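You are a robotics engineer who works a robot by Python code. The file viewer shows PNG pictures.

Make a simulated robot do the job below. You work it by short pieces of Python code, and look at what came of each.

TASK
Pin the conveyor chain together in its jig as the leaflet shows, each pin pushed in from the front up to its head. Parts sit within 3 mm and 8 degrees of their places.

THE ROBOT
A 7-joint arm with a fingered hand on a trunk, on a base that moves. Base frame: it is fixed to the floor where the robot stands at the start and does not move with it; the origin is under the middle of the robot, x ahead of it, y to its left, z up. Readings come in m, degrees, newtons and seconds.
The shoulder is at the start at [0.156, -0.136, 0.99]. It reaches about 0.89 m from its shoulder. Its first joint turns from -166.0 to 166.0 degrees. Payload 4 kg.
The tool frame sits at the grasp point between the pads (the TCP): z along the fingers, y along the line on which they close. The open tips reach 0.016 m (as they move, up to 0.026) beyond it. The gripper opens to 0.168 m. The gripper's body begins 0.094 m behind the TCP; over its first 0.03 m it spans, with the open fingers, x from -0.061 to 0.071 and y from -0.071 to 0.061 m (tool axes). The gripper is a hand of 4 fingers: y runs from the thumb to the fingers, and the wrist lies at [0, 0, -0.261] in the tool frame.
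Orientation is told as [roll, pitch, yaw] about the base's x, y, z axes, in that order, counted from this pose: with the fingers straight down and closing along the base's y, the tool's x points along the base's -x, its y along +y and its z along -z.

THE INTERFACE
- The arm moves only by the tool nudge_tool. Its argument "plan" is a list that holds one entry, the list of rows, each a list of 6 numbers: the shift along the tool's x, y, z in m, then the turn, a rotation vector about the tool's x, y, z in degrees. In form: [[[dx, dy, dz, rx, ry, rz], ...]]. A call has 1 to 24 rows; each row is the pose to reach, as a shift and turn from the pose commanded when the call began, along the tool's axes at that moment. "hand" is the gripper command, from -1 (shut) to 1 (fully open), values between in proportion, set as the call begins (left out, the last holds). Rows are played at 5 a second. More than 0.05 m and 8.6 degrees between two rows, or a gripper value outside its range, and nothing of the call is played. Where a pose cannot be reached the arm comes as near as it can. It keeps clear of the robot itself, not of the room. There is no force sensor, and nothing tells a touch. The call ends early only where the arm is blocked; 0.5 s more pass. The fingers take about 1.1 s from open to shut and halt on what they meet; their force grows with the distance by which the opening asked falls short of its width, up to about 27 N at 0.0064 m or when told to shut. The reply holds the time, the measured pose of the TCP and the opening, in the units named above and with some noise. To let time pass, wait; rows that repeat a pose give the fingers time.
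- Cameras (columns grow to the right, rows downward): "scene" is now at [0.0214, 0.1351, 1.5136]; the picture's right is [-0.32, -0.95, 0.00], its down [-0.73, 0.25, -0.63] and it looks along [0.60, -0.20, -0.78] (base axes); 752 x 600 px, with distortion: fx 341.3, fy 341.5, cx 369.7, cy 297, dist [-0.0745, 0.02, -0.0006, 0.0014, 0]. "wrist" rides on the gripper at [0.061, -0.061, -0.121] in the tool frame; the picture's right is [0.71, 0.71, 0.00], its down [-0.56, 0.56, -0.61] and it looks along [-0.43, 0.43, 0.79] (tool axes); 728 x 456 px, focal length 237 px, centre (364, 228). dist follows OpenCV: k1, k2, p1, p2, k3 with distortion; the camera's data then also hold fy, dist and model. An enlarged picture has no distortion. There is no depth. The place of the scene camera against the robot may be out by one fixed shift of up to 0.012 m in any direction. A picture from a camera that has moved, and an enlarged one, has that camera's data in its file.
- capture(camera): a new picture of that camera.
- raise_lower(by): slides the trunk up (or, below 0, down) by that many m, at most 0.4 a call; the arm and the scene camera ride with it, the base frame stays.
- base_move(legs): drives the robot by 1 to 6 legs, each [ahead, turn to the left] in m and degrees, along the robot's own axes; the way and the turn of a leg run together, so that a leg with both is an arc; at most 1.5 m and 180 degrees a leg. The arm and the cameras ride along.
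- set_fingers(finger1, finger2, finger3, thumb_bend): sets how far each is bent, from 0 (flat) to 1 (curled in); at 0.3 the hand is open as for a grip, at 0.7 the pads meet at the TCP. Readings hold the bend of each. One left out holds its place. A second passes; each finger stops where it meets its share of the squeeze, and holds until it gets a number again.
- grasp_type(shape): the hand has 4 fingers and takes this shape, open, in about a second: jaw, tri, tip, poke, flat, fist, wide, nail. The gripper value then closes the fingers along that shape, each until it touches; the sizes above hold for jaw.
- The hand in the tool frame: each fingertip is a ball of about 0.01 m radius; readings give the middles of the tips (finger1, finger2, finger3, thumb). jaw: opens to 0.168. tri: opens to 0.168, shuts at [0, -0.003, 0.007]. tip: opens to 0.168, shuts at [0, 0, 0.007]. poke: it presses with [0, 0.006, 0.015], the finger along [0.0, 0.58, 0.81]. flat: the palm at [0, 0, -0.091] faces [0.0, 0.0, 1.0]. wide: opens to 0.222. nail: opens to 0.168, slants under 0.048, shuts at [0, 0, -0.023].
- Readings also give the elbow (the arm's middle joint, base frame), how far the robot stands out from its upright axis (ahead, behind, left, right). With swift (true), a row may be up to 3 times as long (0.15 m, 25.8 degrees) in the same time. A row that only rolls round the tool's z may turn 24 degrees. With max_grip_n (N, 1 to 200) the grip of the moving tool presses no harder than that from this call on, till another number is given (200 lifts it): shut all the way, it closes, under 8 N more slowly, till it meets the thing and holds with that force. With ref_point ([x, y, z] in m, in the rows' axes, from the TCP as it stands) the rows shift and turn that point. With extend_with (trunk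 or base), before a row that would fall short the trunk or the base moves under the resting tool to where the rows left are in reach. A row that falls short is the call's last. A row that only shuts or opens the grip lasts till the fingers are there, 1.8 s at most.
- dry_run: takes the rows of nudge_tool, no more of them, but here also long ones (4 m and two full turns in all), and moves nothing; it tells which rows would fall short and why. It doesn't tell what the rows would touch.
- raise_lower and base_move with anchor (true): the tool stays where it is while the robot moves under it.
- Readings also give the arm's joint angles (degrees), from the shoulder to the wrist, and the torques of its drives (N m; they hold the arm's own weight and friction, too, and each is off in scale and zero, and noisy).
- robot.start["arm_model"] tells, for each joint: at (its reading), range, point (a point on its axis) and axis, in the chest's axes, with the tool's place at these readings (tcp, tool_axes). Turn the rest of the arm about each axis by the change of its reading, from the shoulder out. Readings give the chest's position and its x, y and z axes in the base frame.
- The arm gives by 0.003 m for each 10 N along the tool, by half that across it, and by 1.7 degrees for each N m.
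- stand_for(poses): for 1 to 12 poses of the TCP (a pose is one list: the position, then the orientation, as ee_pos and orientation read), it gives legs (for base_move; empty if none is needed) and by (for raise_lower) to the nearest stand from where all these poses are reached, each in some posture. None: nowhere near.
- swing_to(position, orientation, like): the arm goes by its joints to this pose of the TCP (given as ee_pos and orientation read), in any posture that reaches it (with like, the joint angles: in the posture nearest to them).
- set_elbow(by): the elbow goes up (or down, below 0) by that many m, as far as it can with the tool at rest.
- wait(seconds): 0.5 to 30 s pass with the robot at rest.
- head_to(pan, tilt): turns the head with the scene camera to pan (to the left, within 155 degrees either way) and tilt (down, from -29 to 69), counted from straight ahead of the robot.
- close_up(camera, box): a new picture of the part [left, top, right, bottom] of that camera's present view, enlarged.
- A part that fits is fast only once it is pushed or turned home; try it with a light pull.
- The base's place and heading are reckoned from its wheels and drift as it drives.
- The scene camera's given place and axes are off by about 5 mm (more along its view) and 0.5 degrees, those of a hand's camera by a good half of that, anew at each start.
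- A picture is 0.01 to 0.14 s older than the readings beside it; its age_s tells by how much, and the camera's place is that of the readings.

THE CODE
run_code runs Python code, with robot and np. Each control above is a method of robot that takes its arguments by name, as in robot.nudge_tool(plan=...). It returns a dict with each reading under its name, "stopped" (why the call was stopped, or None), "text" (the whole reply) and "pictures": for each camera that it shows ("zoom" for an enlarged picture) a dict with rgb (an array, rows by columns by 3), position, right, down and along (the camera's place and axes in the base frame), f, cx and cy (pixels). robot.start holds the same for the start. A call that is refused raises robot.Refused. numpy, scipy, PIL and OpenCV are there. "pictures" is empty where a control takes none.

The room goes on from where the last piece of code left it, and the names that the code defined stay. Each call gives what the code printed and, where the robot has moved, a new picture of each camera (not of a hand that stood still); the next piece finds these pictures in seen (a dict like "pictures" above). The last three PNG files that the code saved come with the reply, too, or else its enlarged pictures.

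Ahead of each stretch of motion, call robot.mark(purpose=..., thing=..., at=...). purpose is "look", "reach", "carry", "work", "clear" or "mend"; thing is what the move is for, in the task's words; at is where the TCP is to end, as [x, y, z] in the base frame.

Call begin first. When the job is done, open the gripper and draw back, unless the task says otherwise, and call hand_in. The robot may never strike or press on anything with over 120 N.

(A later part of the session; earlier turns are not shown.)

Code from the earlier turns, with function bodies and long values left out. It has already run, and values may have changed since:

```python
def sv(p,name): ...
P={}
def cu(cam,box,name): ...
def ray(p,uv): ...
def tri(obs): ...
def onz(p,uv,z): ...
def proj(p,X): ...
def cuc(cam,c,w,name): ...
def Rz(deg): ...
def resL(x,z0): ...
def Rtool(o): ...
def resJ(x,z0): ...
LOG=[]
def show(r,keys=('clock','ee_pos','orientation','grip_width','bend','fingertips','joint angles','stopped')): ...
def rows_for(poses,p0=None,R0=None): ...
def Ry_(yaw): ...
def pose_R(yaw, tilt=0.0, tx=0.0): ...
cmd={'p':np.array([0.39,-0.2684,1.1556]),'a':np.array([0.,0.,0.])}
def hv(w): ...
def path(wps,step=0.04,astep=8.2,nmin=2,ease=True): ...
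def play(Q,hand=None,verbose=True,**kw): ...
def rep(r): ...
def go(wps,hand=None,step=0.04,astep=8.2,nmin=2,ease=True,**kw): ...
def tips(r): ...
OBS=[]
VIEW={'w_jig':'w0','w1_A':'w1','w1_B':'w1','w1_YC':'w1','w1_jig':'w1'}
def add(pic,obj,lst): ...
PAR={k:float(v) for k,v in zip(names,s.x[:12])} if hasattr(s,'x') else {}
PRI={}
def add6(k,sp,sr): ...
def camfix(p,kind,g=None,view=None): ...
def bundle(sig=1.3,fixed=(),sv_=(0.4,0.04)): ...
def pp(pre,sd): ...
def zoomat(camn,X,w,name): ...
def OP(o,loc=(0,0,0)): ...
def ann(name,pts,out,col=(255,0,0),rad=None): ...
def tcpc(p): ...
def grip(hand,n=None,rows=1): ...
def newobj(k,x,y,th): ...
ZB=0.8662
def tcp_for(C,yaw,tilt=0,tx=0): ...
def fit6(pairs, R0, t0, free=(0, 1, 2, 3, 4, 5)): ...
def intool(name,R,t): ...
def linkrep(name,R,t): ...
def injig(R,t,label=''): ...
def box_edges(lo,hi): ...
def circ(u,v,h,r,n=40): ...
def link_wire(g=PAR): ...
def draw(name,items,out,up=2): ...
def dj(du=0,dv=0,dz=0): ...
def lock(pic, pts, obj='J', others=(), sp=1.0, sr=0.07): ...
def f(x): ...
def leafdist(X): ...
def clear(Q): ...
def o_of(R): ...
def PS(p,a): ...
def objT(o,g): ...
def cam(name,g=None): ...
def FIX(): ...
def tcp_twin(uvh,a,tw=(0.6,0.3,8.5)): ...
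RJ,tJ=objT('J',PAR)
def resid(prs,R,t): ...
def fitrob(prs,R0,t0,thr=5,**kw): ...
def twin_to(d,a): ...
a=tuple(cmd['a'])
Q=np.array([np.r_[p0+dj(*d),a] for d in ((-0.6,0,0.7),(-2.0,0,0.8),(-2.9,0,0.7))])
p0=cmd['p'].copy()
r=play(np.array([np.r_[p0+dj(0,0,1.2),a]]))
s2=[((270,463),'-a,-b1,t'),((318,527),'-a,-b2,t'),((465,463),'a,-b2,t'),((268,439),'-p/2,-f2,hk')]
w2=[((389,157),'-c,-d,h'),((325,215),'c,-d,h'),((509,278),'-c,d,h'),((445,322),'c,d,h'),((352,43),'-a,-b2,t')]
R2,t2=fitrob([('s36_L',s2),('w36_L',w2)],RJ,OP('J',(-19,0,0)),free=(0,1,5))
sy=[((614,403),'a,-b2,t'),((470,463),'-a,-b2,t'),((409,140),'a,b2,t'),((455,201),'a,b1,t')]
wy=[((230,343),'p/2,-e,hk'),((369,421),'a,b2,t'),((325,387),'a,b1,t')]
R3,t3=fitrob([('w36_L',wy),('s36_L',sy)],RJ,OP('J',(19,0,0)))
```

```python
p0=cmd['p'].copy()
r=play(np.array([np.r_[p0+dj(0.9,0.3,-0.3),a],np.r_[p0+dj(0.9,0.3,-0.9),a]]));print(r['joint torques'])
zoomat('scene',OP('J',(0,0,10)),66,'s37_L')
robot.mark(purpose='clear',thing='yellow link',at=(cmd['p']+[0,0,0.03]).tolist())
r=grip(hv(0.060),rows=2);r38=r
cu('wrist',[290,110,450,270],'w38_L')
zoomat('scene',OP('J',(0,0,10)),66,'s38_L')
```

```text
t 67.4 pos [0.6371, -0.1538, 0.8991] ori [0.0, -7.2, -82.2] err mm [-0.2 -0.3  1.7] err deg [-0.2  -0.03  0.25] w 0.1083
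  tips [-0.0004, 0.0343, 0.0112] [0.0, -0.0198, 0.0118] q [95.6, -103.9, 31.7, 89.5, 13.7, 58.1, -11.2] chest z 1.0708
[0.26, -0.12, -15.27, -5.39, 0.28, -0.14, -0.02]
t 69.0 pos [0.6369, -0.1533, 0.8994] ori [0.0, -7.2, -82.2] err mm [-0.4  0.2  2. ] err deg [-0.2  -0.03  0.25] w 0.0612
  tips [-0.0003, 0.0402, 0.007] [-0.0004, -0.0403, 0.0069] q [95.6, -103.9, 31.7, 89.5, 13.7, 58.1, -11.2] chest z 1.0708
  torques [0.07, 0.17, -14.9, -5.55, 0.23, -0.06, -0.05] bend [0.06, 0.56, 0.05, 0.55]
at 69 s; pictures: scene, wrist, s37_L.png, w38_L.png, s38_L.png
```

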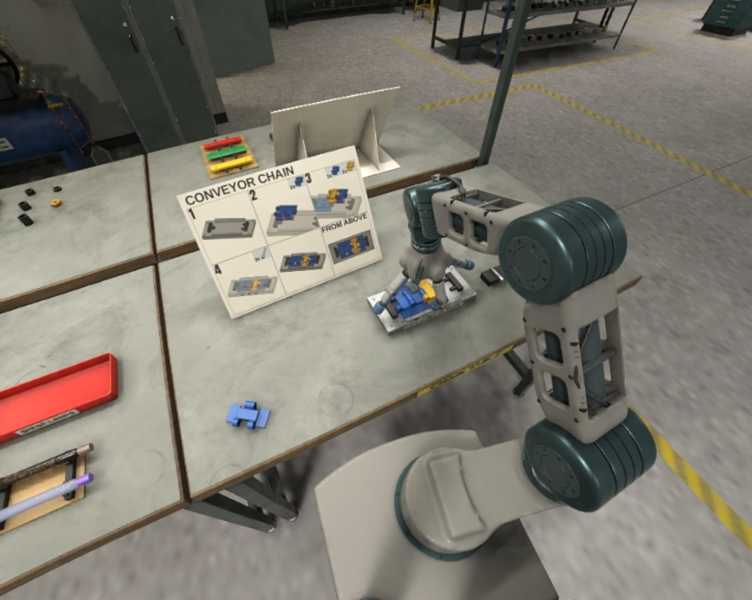

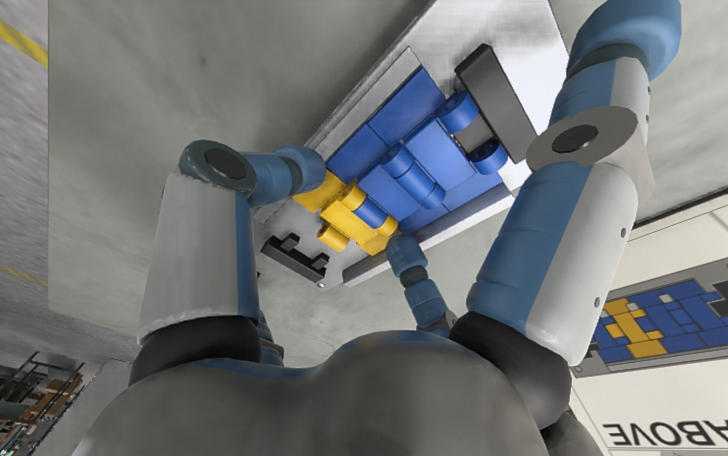

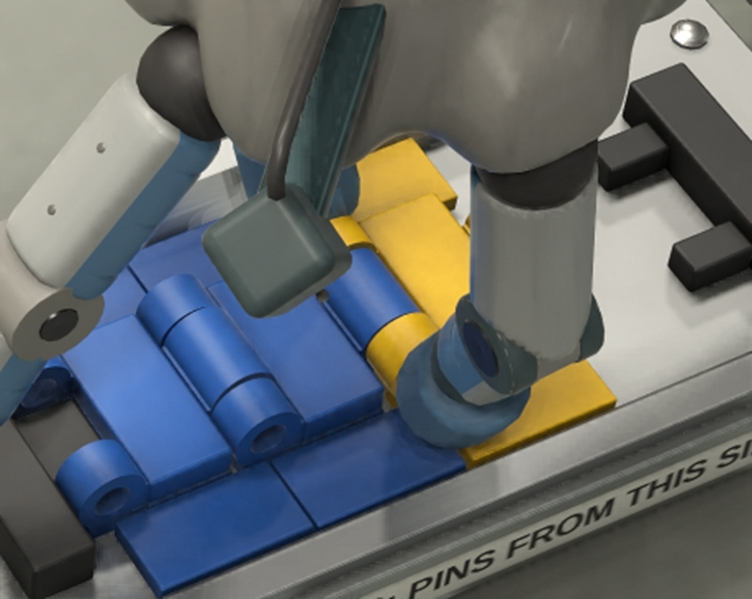

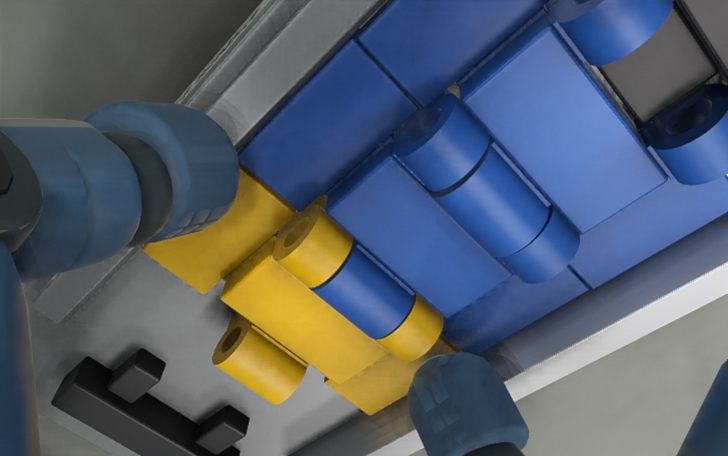

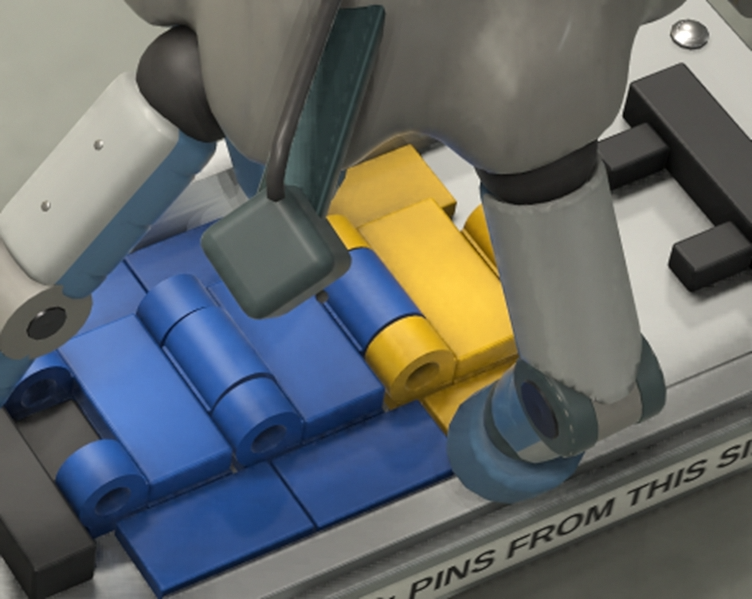

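```python
cmd['p']=cmd['p']+[0,0,0.001]
C=OP('C',(-18.3,0,0));C[2]=ZB
aC=(PAR['C_th'],3.0);TC=tcp_for(C,*aC)
p0=cmd['p'].copy();a0=cmd['a'].copy()
Q=path([(p0+[0,0,0.016],a0[:2]),(p0+[-0.012,0.02,0.05],(-78,-5)),([0.54,0.08,0.965],(-52,0)),(TC+[0.006,-0.02,0.065],(aC[0]-2,3)),(TC+[0,0,0.024],aC)],step=0.04)
Q=np.vstack([np.r_[p0+[0,0,0.004],a0],Q])
print(len(Q),clear(Q))
d=robot.dry_run(plan=[rows_for([(x[:3],pose_R(*x[3:])) for x in Q]+[(TC,pose_R(*aC))])]);print(d['text'])
if 'every row' in d['text']:
    robot.mark(purpose='reach',thing='last blue link',at=TC.tolist())
    r=play(Q[:3],verbose=False) if False else None
    r=play(Q);r39=r;print(r['bend'])
    cu('wrist',[255,135,445,254],'w39_C')
    zoomat('scene',OP('J',(10,0,5)),100,'s39_L')
```

```text
17 0.146
every row is in reach
fingertips at the last pose, as now bent (base frame): [[0.36, 0.355, 0.891], [0.487, 0.336, 0.865], [0.58, 0.244, 0.878], [0.451, 0.264, 0.865]]
t 73.0 pos [0.4686, 0.2991, 0.8955] ori [-0.2, 2.9, -26.8] err mm [-0.5 -1.1 -1.2] err deg [-0.22  0.   -0.15] w 0.061
  tips [-0.0003, 0.0402, 0.007] [-0.0004, -0.0403, 0.0069] q [47.0, -116.7, 33.7, 86.3, -5.6, 59.6, 11.3] chest z 1.0692
[0.04, 0.56, 0.05, 0.55]
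at 73 s; pictures: scene, wrist, w39_C.png, s39_L.png
```

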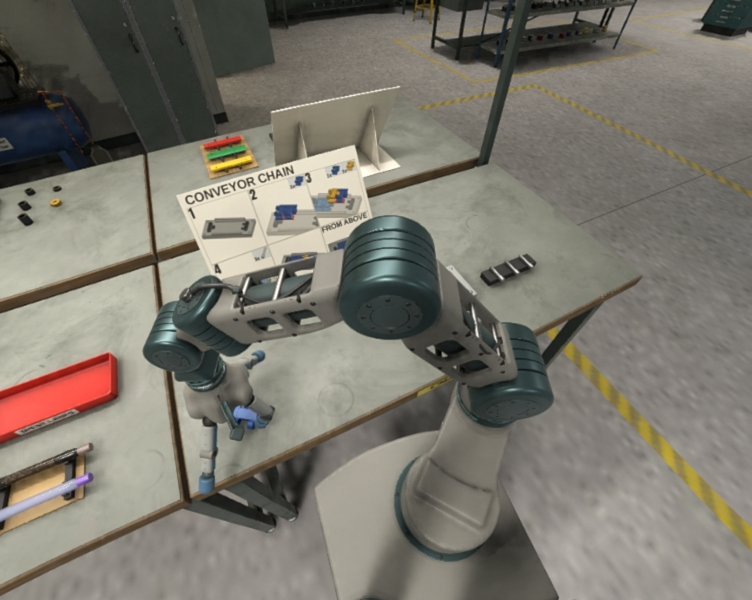

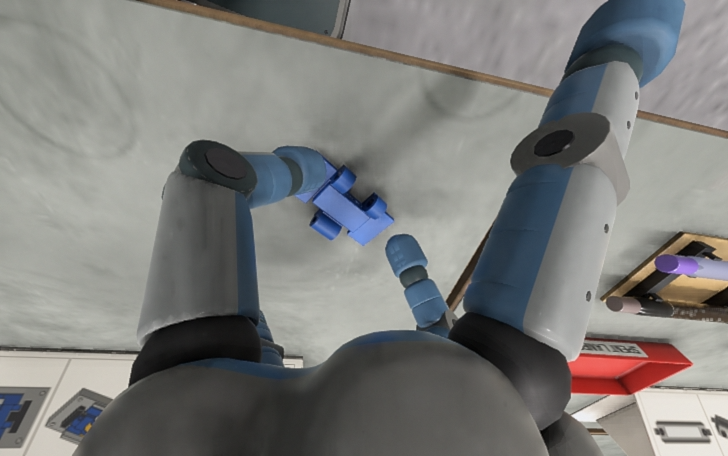

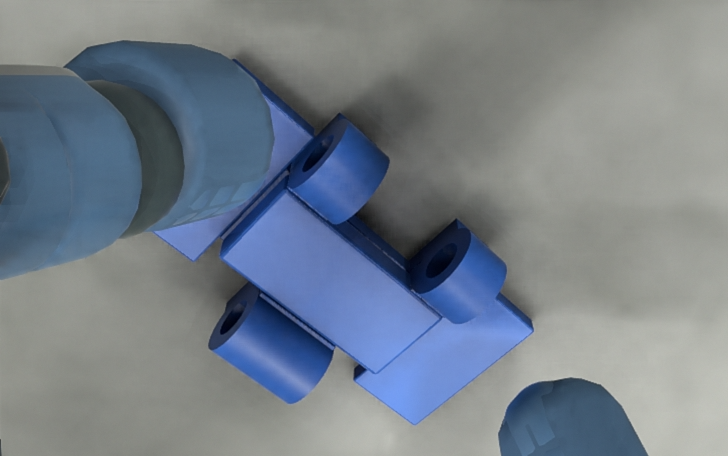

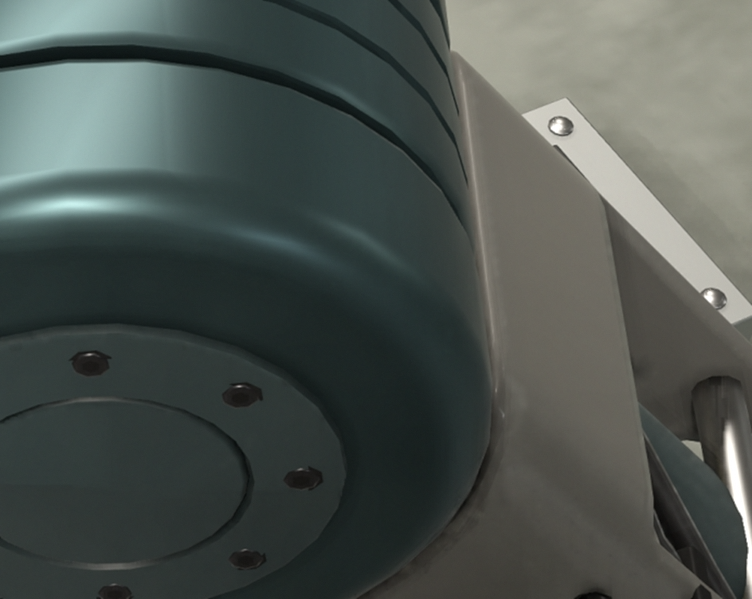

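```python
l=[((534,329),'-a,b2,t'),((414,425),'a,b2,t'),((354,381),'a,b1,t'),((194,262),'a,-b1,t'),((442,318),'-c,d,h'),((376,375),'c,d,h'),((286,188),'-c,-d,h'),((220,255),'c,-d,h'),((316,154),'-p/2,-f2,hk'),((441,260),'-p/2,f1,hk'),((232,316),'p/2,-e,hk')]
R,t=fitrob([('w39_C',l)],*objT('C',PAR),free=(0,1,2,5));Rl,tl=linkrep('w39_C',R,t)
tw=Rl@[-19,0,PAR['hk']]+tl*1000
dlt=tcpc(P['w39_C'])[1]@(tw-[-0.3,0.3,9.2])/1000;print(dlt,cmd['p']+dlt,TC)
T=cmd['p']+dlt;T[2]=0.5*(T[2]+TC[2]+0.0005)
if np.linalg.norm(T-TC)<0.004:
    Q=np.array([np.r_[T+(cmd['p']-T)*[fxy,fxy,0]+[0,0,dz],aC[0],3,0] for fxy,dz in ((0.3,0.019),(0,0.012),(0,0.005),(0,0.0015),(0,0))])
    r=play(Q,hand=hv(0.050));print(r['joint torques'],r['bend'])
    cu('wrist',[245,150,445,275],'w40_C')
    r=grip(-1,22,rows=4);r41=r
    cu('wrist',[245,150,445,275],'w41_C')
```

```text
fit rms 0.9
  link in tool: origin [-20.5  -0.2  41.3] twin axis [-0.9 -0.3 30.8] rot [-0.  -2.9 -0.3]
[-0.0007 -0.0003 -0.0216] [0.4684 0.2999 0.8751] [0.4691 0.3002 0.8727]
t 74.3 pos [0.4681, 0.2999, 0.8735] ori [-0.2, 2.9, -26.8] err mm [-0.3 -0.  -0.6] err deg [-0.22  0.   -0.15] w 0.0494
  tips [-0.0001, 0.0347, 0.0069] [0.0003, -0.035, 0.0077] q [47.0, -116.9, 35.8, 87.6, -5.0, 56.3, 10.9] chest z 1.0692
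[-0.49, 0.4, -14.91, -5.54, -0.05, -0.01, -0.02] [0.05, 0.58, 0.05, 0.58]
t 76.2 pos [0.468, 0.3001, 0.8732] ori [-0.1, 2.9, -26.8] err mm [-0.4  0.2 -0.9] err deg [-0.13 -0.04 -0.15] w 0.0391
  tips [-0.0002, 0.0288, 0.0064] [-0.0001, -0.0251, 0.0051] q [47.0, -117.0, 35.8, 87.6, -5.0, 56.2, 10.9] chest z 1.0692
  torques [0.03, 0.23, -15.41, -5.41, -0.09, 0.02, -0.04] bend [0.24, 0.61, 0.22, 0.61]
at 76 s; pictures: scene, wrist, w40_C.png, w41_C.png
```

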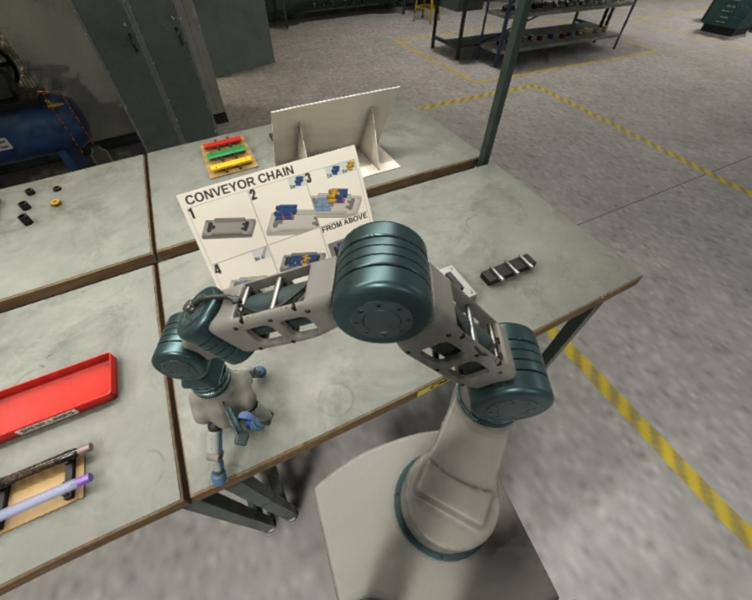

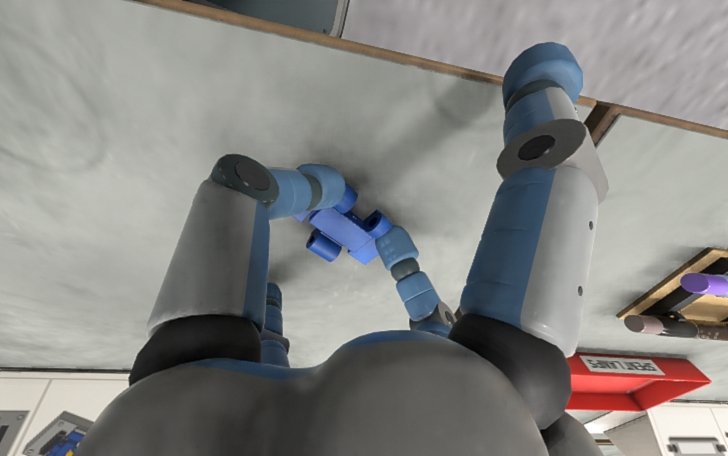

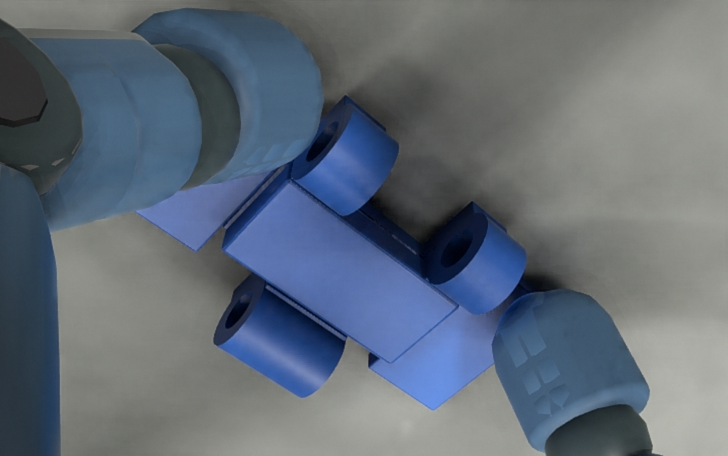

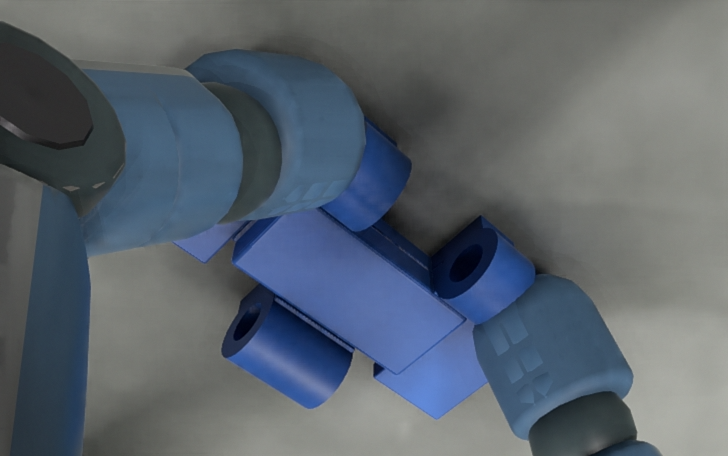

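```python
a=(PAR['J_th'],-2.0)
T=tcp_twin((38.3,0.0,11.5+28),a,tw=(0.3,2.0,8.5))
robot.mark(purpose='carry',thing='last blue link',at=(T-[0,0,0.028]).tolist())
r=robot.set_fingers(finger1=0,finger3=0);LOG.append(r);rep(r);print(r['bend'])
p0=cmd['p'].copy()
Q=path([(p0+[0,0,0.015],aC),(p0+[0.012,-0.03,0.055],(-30,2)),([0.56,0.04,0.96],(-56,0)),([0.635,-0.15,0.952],(-78,-2)),(T,a)],step=0.04)
Q=np.vstack([np.r_[p0+[0,0,0.004],aC,0],Q])
print(len(Q),clear(Q))
d=robot.dry_run(plan=[rows_for([(x[:3],pose_R(*x[3:])) for x in Q])]);print(d['text'])
if 'every row' in d['text']:
    r=play(Q);r42=r;print(r['bend'],r['fingertips'])
    cu('wrist',[280,100,460,280],'w42_L')
    zoomat('scene',OP('J',(42,0,16)),72,'s42_L')
```

```text
t 77.2 pos [0.468, 0.3001, 0.8732] ori [-0.2, 2.9, -26.8] err mm [-0.4  0.2 -0.9] err deg [-0.22  0.   -0.15] w 0.1102
  tips [-0.0002, 0.0276, 0.0063] [0.0004, -0.0259, 0.0058] q [47.0, -117.0, 35.8, 87.6, -5.0, 56.2, 10.9] chest z 1.0692
[0.07, 0.61, 0.04, 0.61]
17 0.159
every row is in reach
fingertips at the last pose, as now bent (base frame): [[0.633, -0.072, 0.926], [0.678, -0.189, 0.914], [0.667, -0.316, 0.939], [0.624, -0.196, 0.914]]
t 81.1 pos [0.6494, -0.1941, 0.9176] ori [-0.1, -1.8, -82.1] err mm [-0.1 -1.3 -2.1] err deg [0.18 0.13 0.05] w 0.1118
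  tips [-0.0002, 0.0276, 0.0063] [0.0004, -0.0259, 0.0058] q [83.1, -81.0, 25.1, 95.0, 3.6, 59.6, -13.3] chest z 1.0694
[0.06, 0.61, 0.01, 0.61] [[0.1226, 0.0002, -0.0122], [-0.0002, 0.0276, 0.0063], [-0.1257, -0.0003, -0.0149], [0.0004, -0.0259, 0.0058]]
at 81 s; pictures: scene, wrist, w42_L.png, s42_L.png
```

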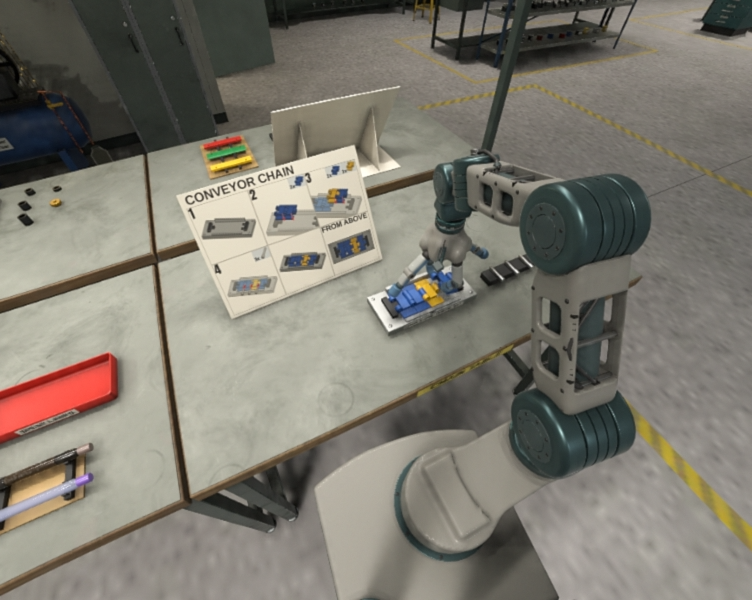

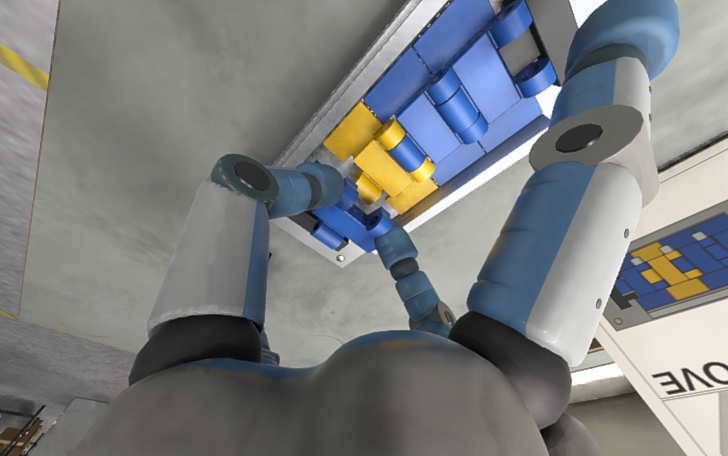

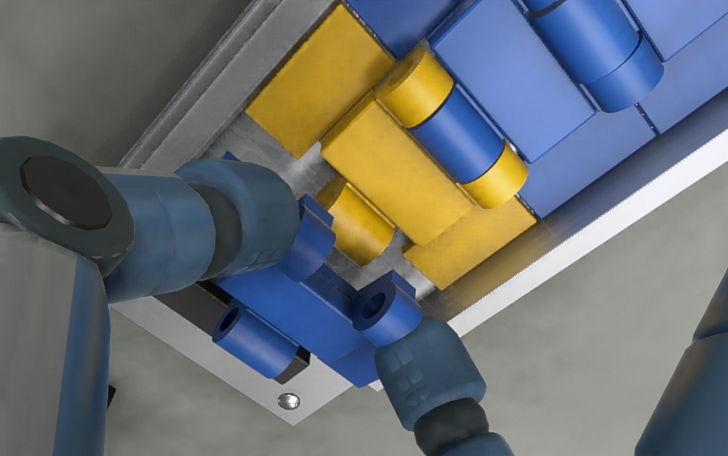

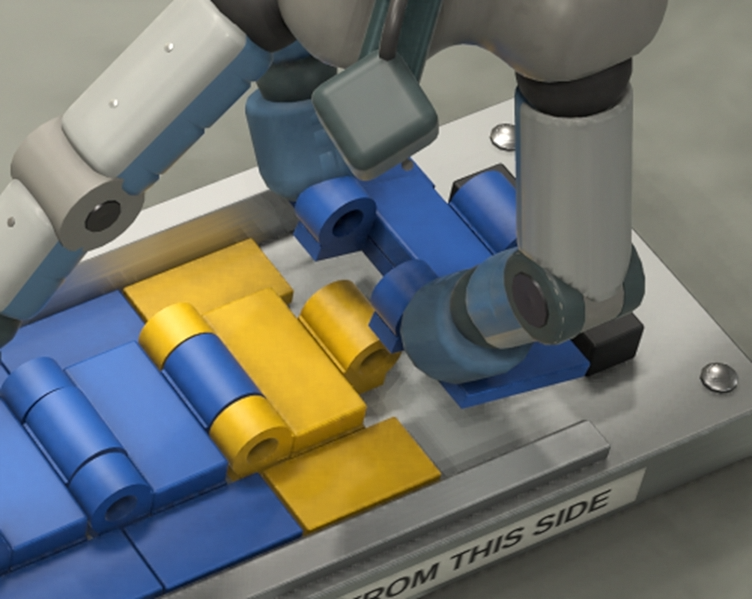

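```python
x=OP('J',(19,0,0))*1000;newobj('L3',x[0],x[1],-82)
OBS[:]=[o for o in OBS if o[1]!='L2']
VIEW.update(w42_L='w42',s42_L='s42',w38_L='w38',s38_L='s38')
add('w42_L','J',[((289,402),'su,sb,1'),((295,427),'Lp,vb,0')])
add('w42_L','L3',[((245,112),'a,-b2,t'),((298,159),'a,-b1,t'),((396,62),'-a,-b1,t'),((372,97),'-c,-d,h'),((320,152),'c,-d,h'),((475,204),'-c,d,h'),((424,248),'c,d,h'),((538,222),'-a,b2,t'),((440,291),'a,b2,t'),((403,255),'a,b1,t')])
add('w42_L','L2',[((430,47),'c,-d,h'),((531,164),'c,d,h'),((598,112),'-c,d,h'),((657,135),'-a,b2,t')])
add('s42_L','J',[((719,376),'su,sf,1'),((586,420),'qu,q1,qh'),((609,446),'qu,q2,qh')])
add('s42_L','L3',[((123,290),'-a,b2,t'),((250,238),'a,b2,t'),((293,291),'a,b1,t'),((265,470),'-a,-b1,t'),((394,417),'a,-b1,t'),((441,474),'a,-b2,t'),((309,531),'-a,-b2,t'),((263,449),'-p/2,-f2,hk'),((373,360),'p/2,-e,hk')])
add('s42_L','L2',[((122,509),'-p/2,-f2,hk'),((303,533),'a,-b2,t'),((137,341),'c,d,h'),((227,463),'c,-d,h')])
add('s38_L','J',[((689,34),'su,sb,1'),((683,63),'s2,sw,sh'),((672,249),'pr,-g1,ph'),((695,270),'pr,-g2,ph')])
add('s38_L','L1',[((116,526),'-a,-b1,t'),((161,594),'-a,-b2,t'),((113,499),'-p/2,-f2,hk'),((135,313),'c,d,h'),((232,452),'c,-d,h')])
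add('s38_L','L2',[((270,463),'-a,-b1,t'),((318,527),'-a,-b2,t'),((268,439),'-p/2,-f2,hk')])
add('s38_L','L3',[((423,377),'-p/2,-f2,hk'),((410,144),'a,b2,t'),((456,204),'a,b1,t')])
for k in [k for k in VIEW if VIEW[k].startswith('v_')]: VIEW.pop(k)
for k in [k for k in PAR if k.startswith('v_')]: PAR.pop(k);PRI.pop(k,None)
sd=bundle(fixed=FIX(),sv_=(0.7,0.05))
for pre in ['w42_','s42_','s38_','J_']: pp(pre,sd)
for k in ('L1','L2','L3'): injig(*objT(k,PAR),k)
RJ,tJ=objT('J',PAR)
wl=[((374,304),'-p/2,f1,hk'),((229,318),'p/2,-e,hk'),((217,284),'c,-d,h'),((228,151),'-a,-b2,0'),((360,388),'a,b2,t'),((306,193),'-ft,-f2,0'),((334,217),'-ft,-f1,0'),((393,269),'-ft,f1,0'),((416,290),'-ft,f2,0')]
sl=[((347,223),'-p/2,f1,hk'),((316,261),'-ft,f1,0'),((589,361),'a,-b2,t'),((584,375),'a,-b2,0'),((460,408),'-a,-b2,0')]
R,t=fitrob([('w42_L',wl),('s42_L',sl)],RJ,OP('J',(57,0,22)));Rl,tl=injig(R,t);linkrep('w42_L',R,t)
print('nose corner',Rl@[24,0,0]+tl,'body corner',Rl@[-9.8,0,0]+tl,'finger1',RJ.T@(tips(r42)[0]-tJ)*1000)
```

```text
rms 1.13 worst [('s_C', '-c,-d,h', array([-0.3,  7.2])), ('w1_jig', 's1,-sw,sh', array([ 1.2, -6.2])), ('w19_A', '-p/2,-f2,hk', array([ 5.2, -2.7])), ('w1_YC', '-p/2,-f1,hk', array([ 2.8, -4.1])), ('s_B', '-c,d,h', array([-4.3,  0.5]))]
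w42_ w42_0=0.35(0.52) w42_1=0.10(0.49) w42_2=-1.94(0.51) w42_3=0.01(0.05) w42_4=0.01(0.05) w42_5=0.00(0.05)
s42_ s42_0=0.02(0.57) s42_1=-0.22(0.56) s42_2=0.07(0.61) s42_3=-0.00(0.04) s42_4=-0.00(0.04) s42_5=-0.03(0.04)
s38_ s38_0=0.69(0.62) s38_1=-1.12(0.64) s38_2=-0.52(0.65) s38_3=-0.00(0.04) s38_4=0.01(0.04) s38_5=0.00(0.04)
J_ J_x=645.77(0.43) J_y=-154.20(0.43) J_th=-82.16(0.08)
L1 in jig: origin [-56.78   0.31   0.  ] twin [-75.78   0.24  11.5 ] single [-37.78   0.38  11.5 ] rot [0.  0.  0.2]
L2 in jig: origin [-19.96  -0.26   0.  ] twin [-38.96  -0.3   11.5 ] single [-0.96 -0.23 11.5 ] rot [0.  0.  0.1]
L3 in jig: origin [17.82 -0.26  0.  ] twin [-1.18 -0.38 11.5 ] single [36.82 -0.13 11.5 ] rot [0.  0.  0.4]
  fit rms 0.88
 in jig: origin [55.28  0.47 22.64] twin [39.04  0.57 37.79] single [76.23  0.66 29.99] rot [-0.7 11.8  0.2]
  link in tool: origin [-14.9   1.2  25.7] twin axis [ 0.8  1.3 10.1] rot [ 0.6 13.7 -0.2]
nose corner [78.7657  0.5221 17.7161] body corner [45.6855  0.4458 24.6543] finger1 [-82.8958  -1.7578  54.211 ]
at 81 s; pictures: none, as the robot has not moved
```

```python
tw=Rl@[-19,0,PAR['hk']]+tl
a0=cmd['a'].copy();a=(a0[0],-4.0,0.0)
twt=np.array([0.8,1.3,10.1])/1000
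dd=np.array([37.9,-0.15,29.0])-tw;print(dd)
r=go([(twin_to((dd[0],dd[1],-3),a),a),(twin_to(dd,a),a)],step=0.004);r43=r;print(r['joint torques'],r['bend'])
cu('wrist',[290,110,450,270],'w43_L')
zoomat('scene',OP('J',(42,0,14)),66,'s43_L')
```

```text
[-1.1406 -0.7237 -8.7923]
t 82.1 pos [0.6498, -0.1922, 0.9105] ori [0.0, -4.4, -82.2] err mm [ 1.2 -0.8 -0.4] err deg [-0.4  -0.05 -0.05] w 0.1118
  tips [-0.0002, 0.0276, 0.0063] [0.0004, -0.0259, 0.0058] q [82.7, -83.2, 25.0, 96.9, 7.9, 57.2, -14.2] chest z 1.0694
[-0.28, 0.15, -13.56, -5.44, 0.07, -0.11, -0.01] [0.06, 0.61, 0.01, 0.61]
at 82 s; pictures: scene, wrist, w43_L.png, s43_L.png
```

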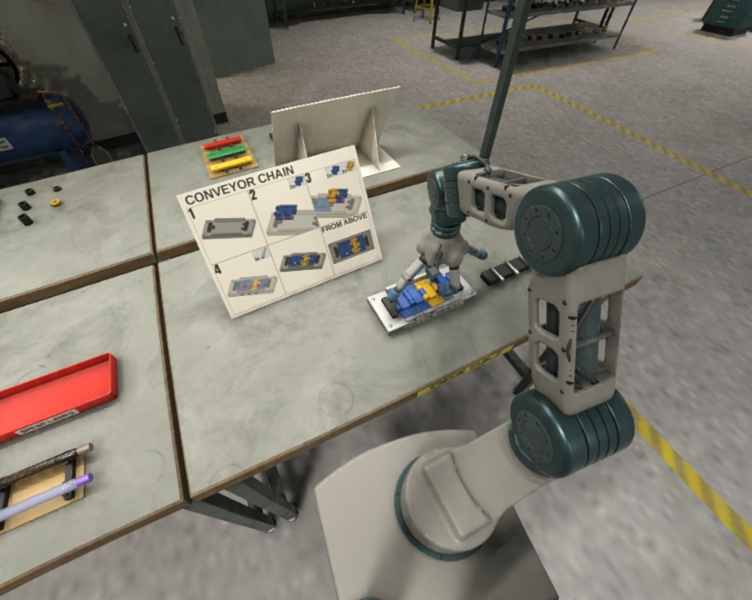

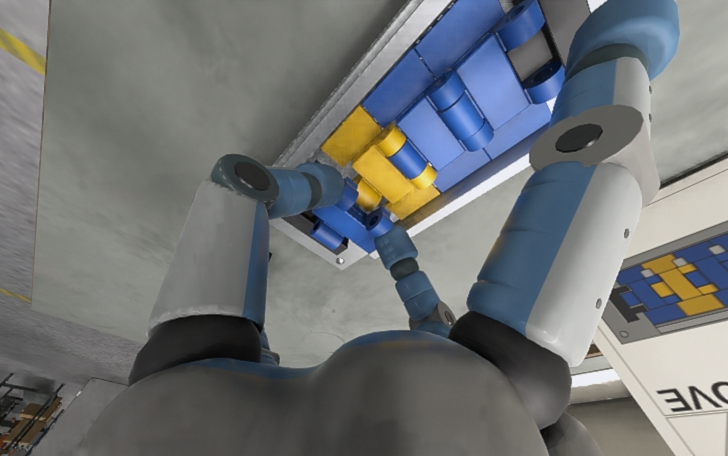

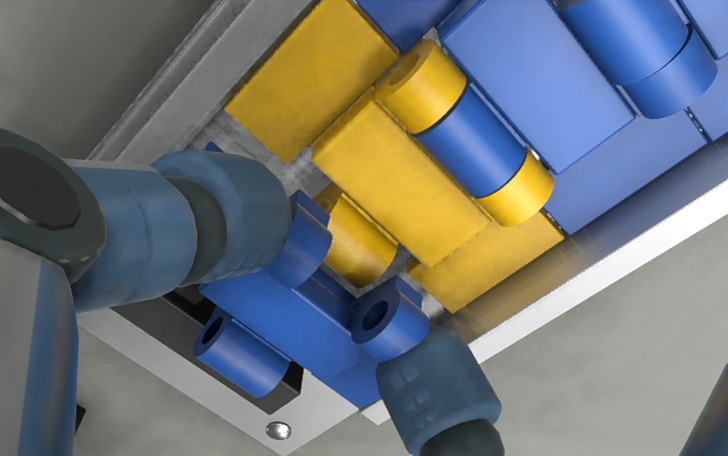

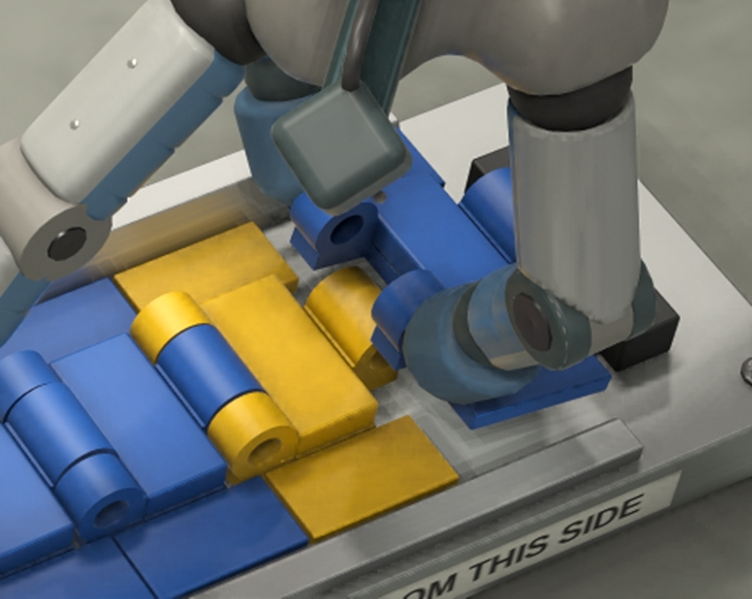

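```python
lock('w43_L',[((224,110),'a,-b2,t'),((285,166),'a,-b1,t'),((400,56),'-a,-b1,t'),((372,97),'-c,-d,h'),((311,160),'c,-d,h'),((492,220),'-c,d,h'),((431,269),'c,d,h'),((565,239),'-a,b2,t'),((451,315),'a,b2,t'),((408,273),'a,b1,t')],'L3')
lock('s43_L',[((113,276),'-a,b2,t'),((251,221),'a,b2,t'),((298,279),'a,b1,t'),((266,472),'-a,-b1,t'),((408,415),'a,-b1,t'),((459,477),'a,-b2,t'),((314,540),'-a,-b2,t'),((265,451),'-p/2,-f2,hk')],'L3')
wl=[((375,315),'-p/2,f1,hk'),((212,330),'p/2,-e,hk'),((199,290),'c,-d,h'),((211,142),'-a,-b2,0'),((359,410),'a,b2,t'),((299,189),'-ft,-f2,0'),((330,216),'-ft,-f1,0'),((397,275),'-ft,f1,0'),((423,297),'-ft,f2,0')]
sl=[((346,229),'-p/2,f1,hk'),((313,270),'-ft,f1,0'),((610,375),'a,-b2,t'),((606,390),'a,-b2,0'),((471,429),'-a,-b2,0')]
R,t=fitrob([('w43_L',wl),('s43_L',sl)],R,t);Rl,tl=injig(R,t)
tw=Rl@[-19,0,PAR['hk']]+tl
print('nose corner',Rl@[24,0,0]+tl,'body corner',Rl@[-9.8,0,0]+tl,'finger1',RJ.T@(tips(r43)[0]-tJ)*1000)
dd=np.array([37.7,-0.15,11.9])-tw;print(dd)
if np.abs(dd[:2]).max()<1.5:
    p0=cmd['p'].copy();a=tuple(cmd['a'])
    Q=np.array([np.r_[p0+dj(dd[0]+du,dd[1],dz),a] for du,dz in ((0,-1.5),(0,-5),(0,-9),(-0.4,-12.5),(-1.0,dd[2]+2.5),(-1.4,dd[2]+0.8),(-1.5,dd[2]))])
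    r=play(Q);r44=r;print(r['joint torques'],r['bend'])
    cu('wrist',[290,110,450,270],'w44_L')
    zoomat('scene',OP('J',(42,0,10)),66,'s44_L')
```

```text
lock w43_L [ 1.28  0.13 -1.11  0.01  0.    0.01] rms 1.37
  lock s43_L [-0.05 -0.36 -0.07 -0.02  0.02 -0.01] rms 0.88
  fit rms 0.91
 in jig: origin [54.4   0.51 16.1 ] twin [37.59  0.44 30.61] single [75.06  0.67 24.25] rot [-0.2  9.6  0.4]
nose corner [78.0631  0.6578 12.082 ] body corner [44.7407  0.4484 17.74  ] finger1 [-84.9751  -0.909   41.5267]
[  0.1053  -0.5888 -18.713 ]
t 84.0 pos [0.649, -0.1909, 0.8915] ori [0.1, -4.4, -82.2] err mm [ 1.2 -0.8 -0.7] err deg [-0.38 -0.15 -0.04] w 0.1118
  tips [-0.0002, 0.0276, 0.0063] [0.0004, -0.0259, 0.0058] q [85.0, -85.6, 27.7, 96.6, 7.4, 54.9, -13.5] chest z 1.0679
[0.12, 0.78, -13.32, -5.09, 0.3, 0.34, -0.06] [0.06, 0.61, 0.01, 0.61]
at 84 s; pictures: scene, wrist, w44_L.png, s44_L.png
```

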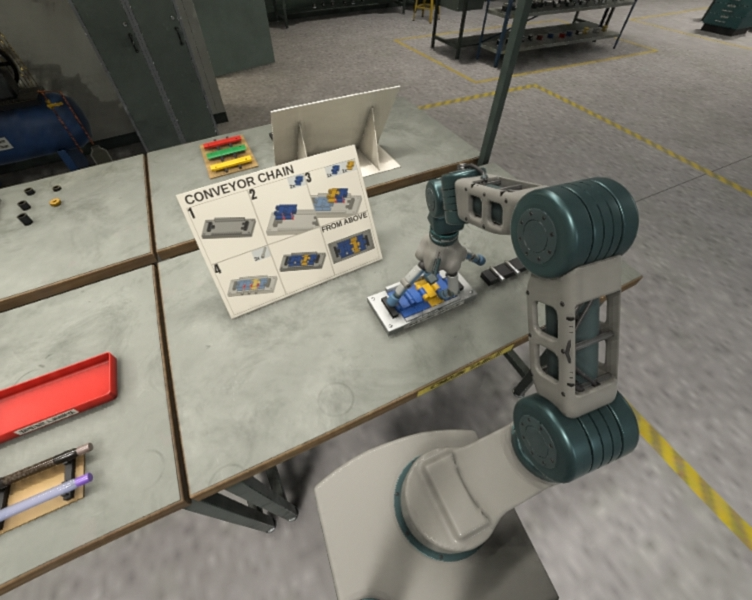

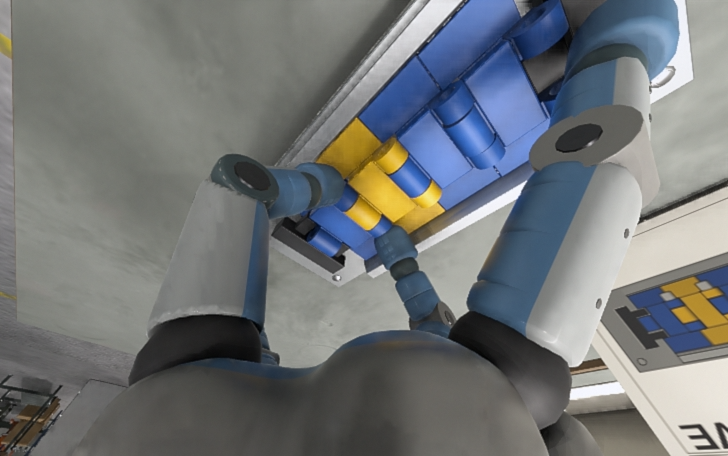

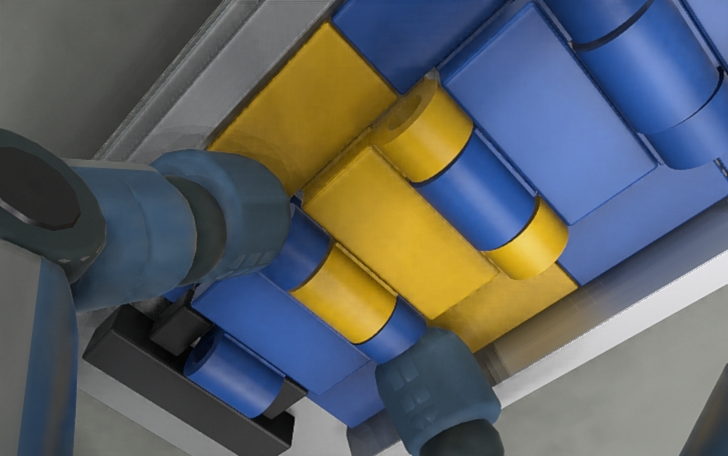

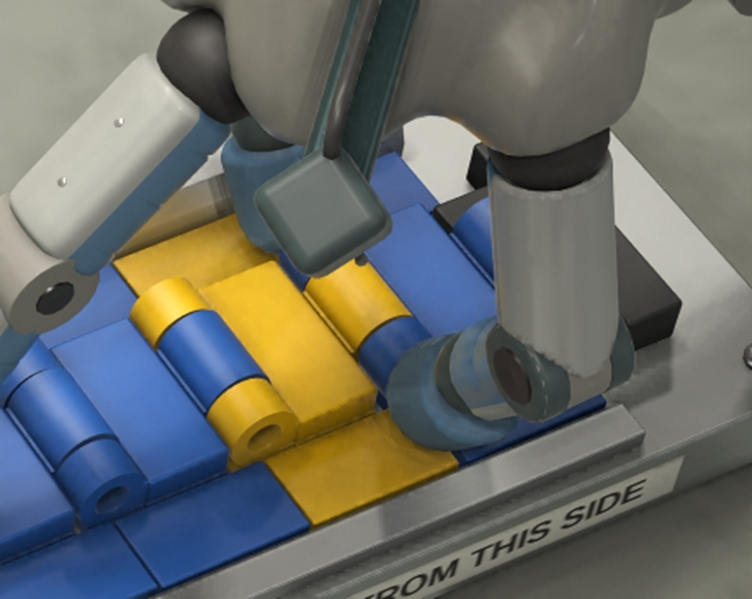

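```python
lock('w44_L',[((326,22),'-a,-b2,t'),((398,97),'-a,-b1,t'),((370,143),'-c,-d,h'),((302,208),'c,-d,h'),((500,272),'-c,d,h'),((432,322),'c,d,h'),((579,287),'-a,b2,t')],'L3')
lock('s44_L',[((112,262),'-a,b2,t'),((265,461),'-a,-b1,t'),((459,465),'a,-b2,t'),((313,527),'-a,-b2,t'),((264,438),'-p/2,-f2,hk')],'L3')
wl=[((201,348),'p/2,-e,hk'),((192,305),'c,-d,h'),((353,431),'a,b2,t'),((308,396),'a,b1,t')]
sl=[((607,402),'a,-b2,t'),((396,152),'a,b2,t'),((463,460),'-a,-b2,t'),((421,203),'c,d,h')]
R,t=fitrob([('w44_L',wl),('s44_L',sl)],RJ,OP('J',(56,0,0)));injig(R,t)
R,t=fitrob([('w44_L',wl),('s44_L',sl)],RJ,OP('J',(56,0,0)),free=(0,1,5));injig(R,t)
draw('w44_L',[(link_wire(),*objT('L3',PAR),(0,255,0)),(link_wire(),R,t,(255,0,0))],'a.png')
```

```text
lock w44_L [ 0.68 -2.15 -0.64 -0.01  0.   -0.01] rms 1.07
  lock s44_L [ 0.16 -0.68 -0.03 -0.04  0.01 -0.  ] rms 0.9
  fit rms 1.85
  dropped [('w44_L', 'a,b1,t')]
  fit rms 1.41
 in jig: origin [55.76 -0.55  1.02] twin [36.85 -0.48 12.66] single [74.84 -0.67 12.37] rot [ 0.1  0.4 -0.3]
  fit rms 1.97
  dropped [('w44_L', 'a,b1,t')]
  fit rms 1.51
 in jig: origin [56.46 -0.02  0.  ] twin [37.46  0.08 11.5 ] single [75.46 -0.12 11.5 ] rot [ 0.   0.  -0.3]
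at 84 s; pictures: a.png
```

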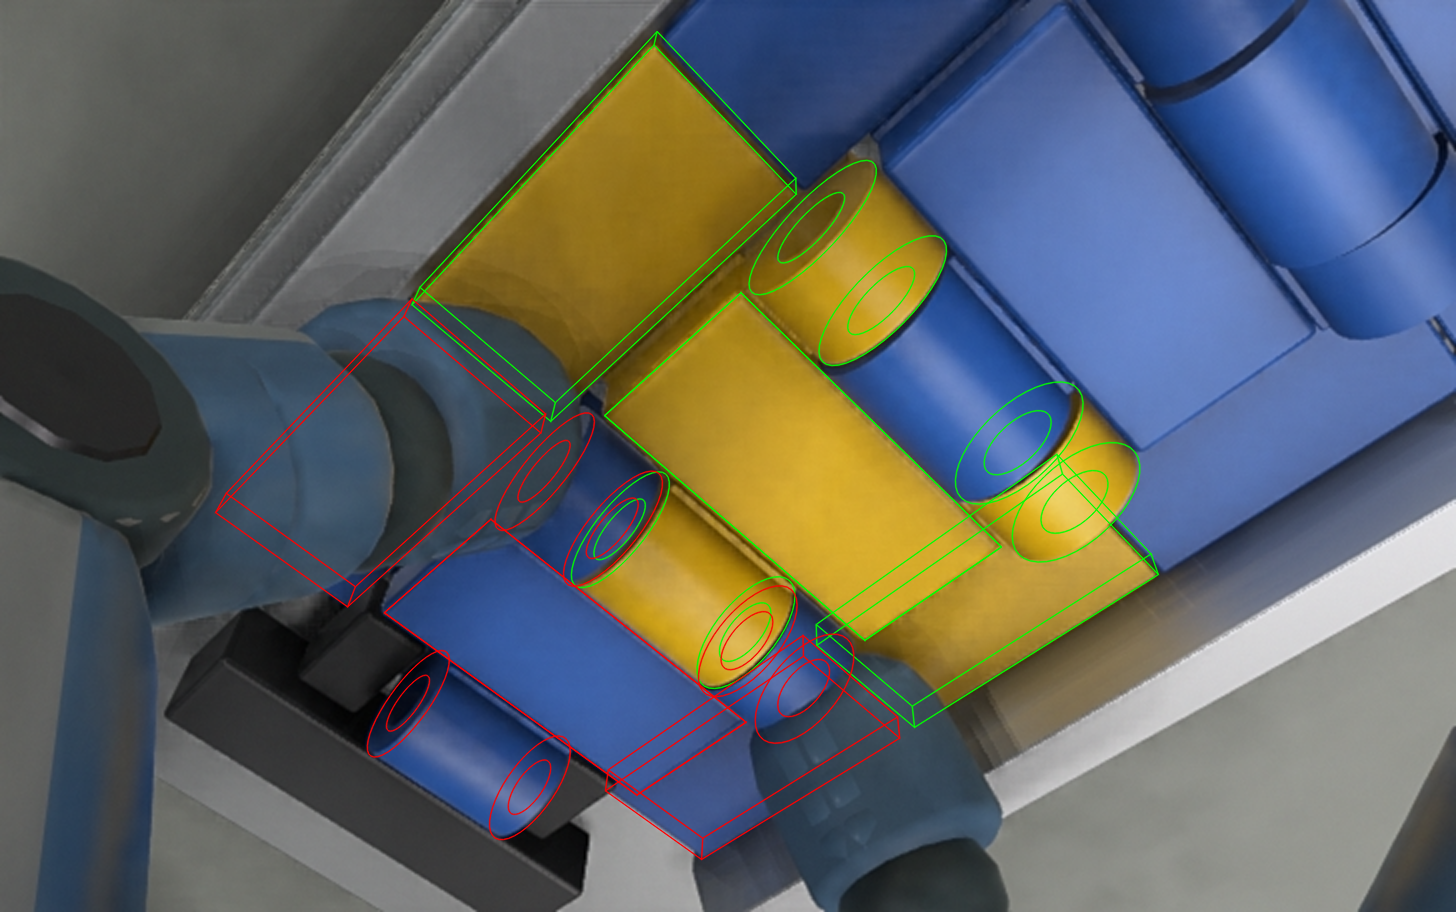

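```python
robot.mark(purpose='clear',thing='last blue link',at=(cmd['p']+[0,0,0.03]).tolist())
r=grip(hv(0.049),rows=2)
cmd['p']=cmd['p']+[0.0008,-0.0008,-0.0006]
aP=(PAR['H_th']+90,-8.0)
C=OP('H',(PAR['u1'],-26.2,PAR['hp']+2.3));TP=tcp_for(C,*aP)
p0=cmd['p'].copy();a0=cmd['a'].copy()
Q=path([(p0+[0,0,0.016],a0[:2]),(p0+[-0.002,-0.012,0.045],(-72,-5)),([0.635,-0.30,0.955],(-20,-8)),(TP+[0,0,0.036],aP)],step=0.035)
Q=np.vstack([np.r_[p0+[0,0,0.004],a0],Q])
print(len(Q),clear(Q),TP)
d=robot.dry_run(plan=[rows_for([(x[:3],pose_R(*x[3:])) for x in Q]+[(TP,pose_R(*aP))])]);print(d['text'])
if 'every row' in d['text']:
    robot.mark(purpose='reach',thing='first pin',at=TP.tolist())
    r=play(Q);r45=r;print(r['bend'])
    zoomat('wrist',OP('H',(PAR['u1'],-10,24)),150,'w45_P')
    zoomat('scene',OP('J',(0,0,5)),105,'s45_L')
    zoomat('scene',OP('H',(-25,0,24)),66,'s45_P')
```

```text
t 85.1 pos [0.6485, -0.1913, 0.8916] ori [0.0, -4.4, -82.2] err mm [ 0.7 -1.2 -0.6] err deg [-0.4  -0.05 -0.05] w 0.048
  tips [-0.0002, 0.0325, 0.0064] [-0.0004, -0.0307, 0.0057] q [85.0, -85.6, 27.7, 96.6, 7.4, 54.9, -13.5] chest z 1.068
  torques [-0.29, 0.3, -13.65, -5.53, 0.18, -0.04, -0.05] bend [0.07, 0.59, 0.01, 0.59]
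14 0.146 [ 0.6285 -0.3677  0.885 ]
every row is in reach
fingertips at the last pose, as now bent (base frame): [[0.507, -0.384, 0.881], [0.625, -0.334, 0.88], [0.75, -0.35, 0.919], [0.634, -0.397, 0.88]]
t 88.4 pos [0.6284, -0.3658, 0.9209] ori [0.1, -8.1, 7.9] err mm [-0.1  1.9 -0.1] err deg [ 0.11 -0.09  0.07] w 0.0505
  tips [-0.0002, 0.0342, 0.0057] [0.0, -0.0336, 0.0053] q [94.2, -64.4, 30.5, 86.1, -9.3, 56.8, -119.8] chest z 1.0664
[0.04, 0.58, 0.05, 0.58]
at 88 s; pictures: scene, wrist, w45_P.png, s45_L.png, s45_P.png
```

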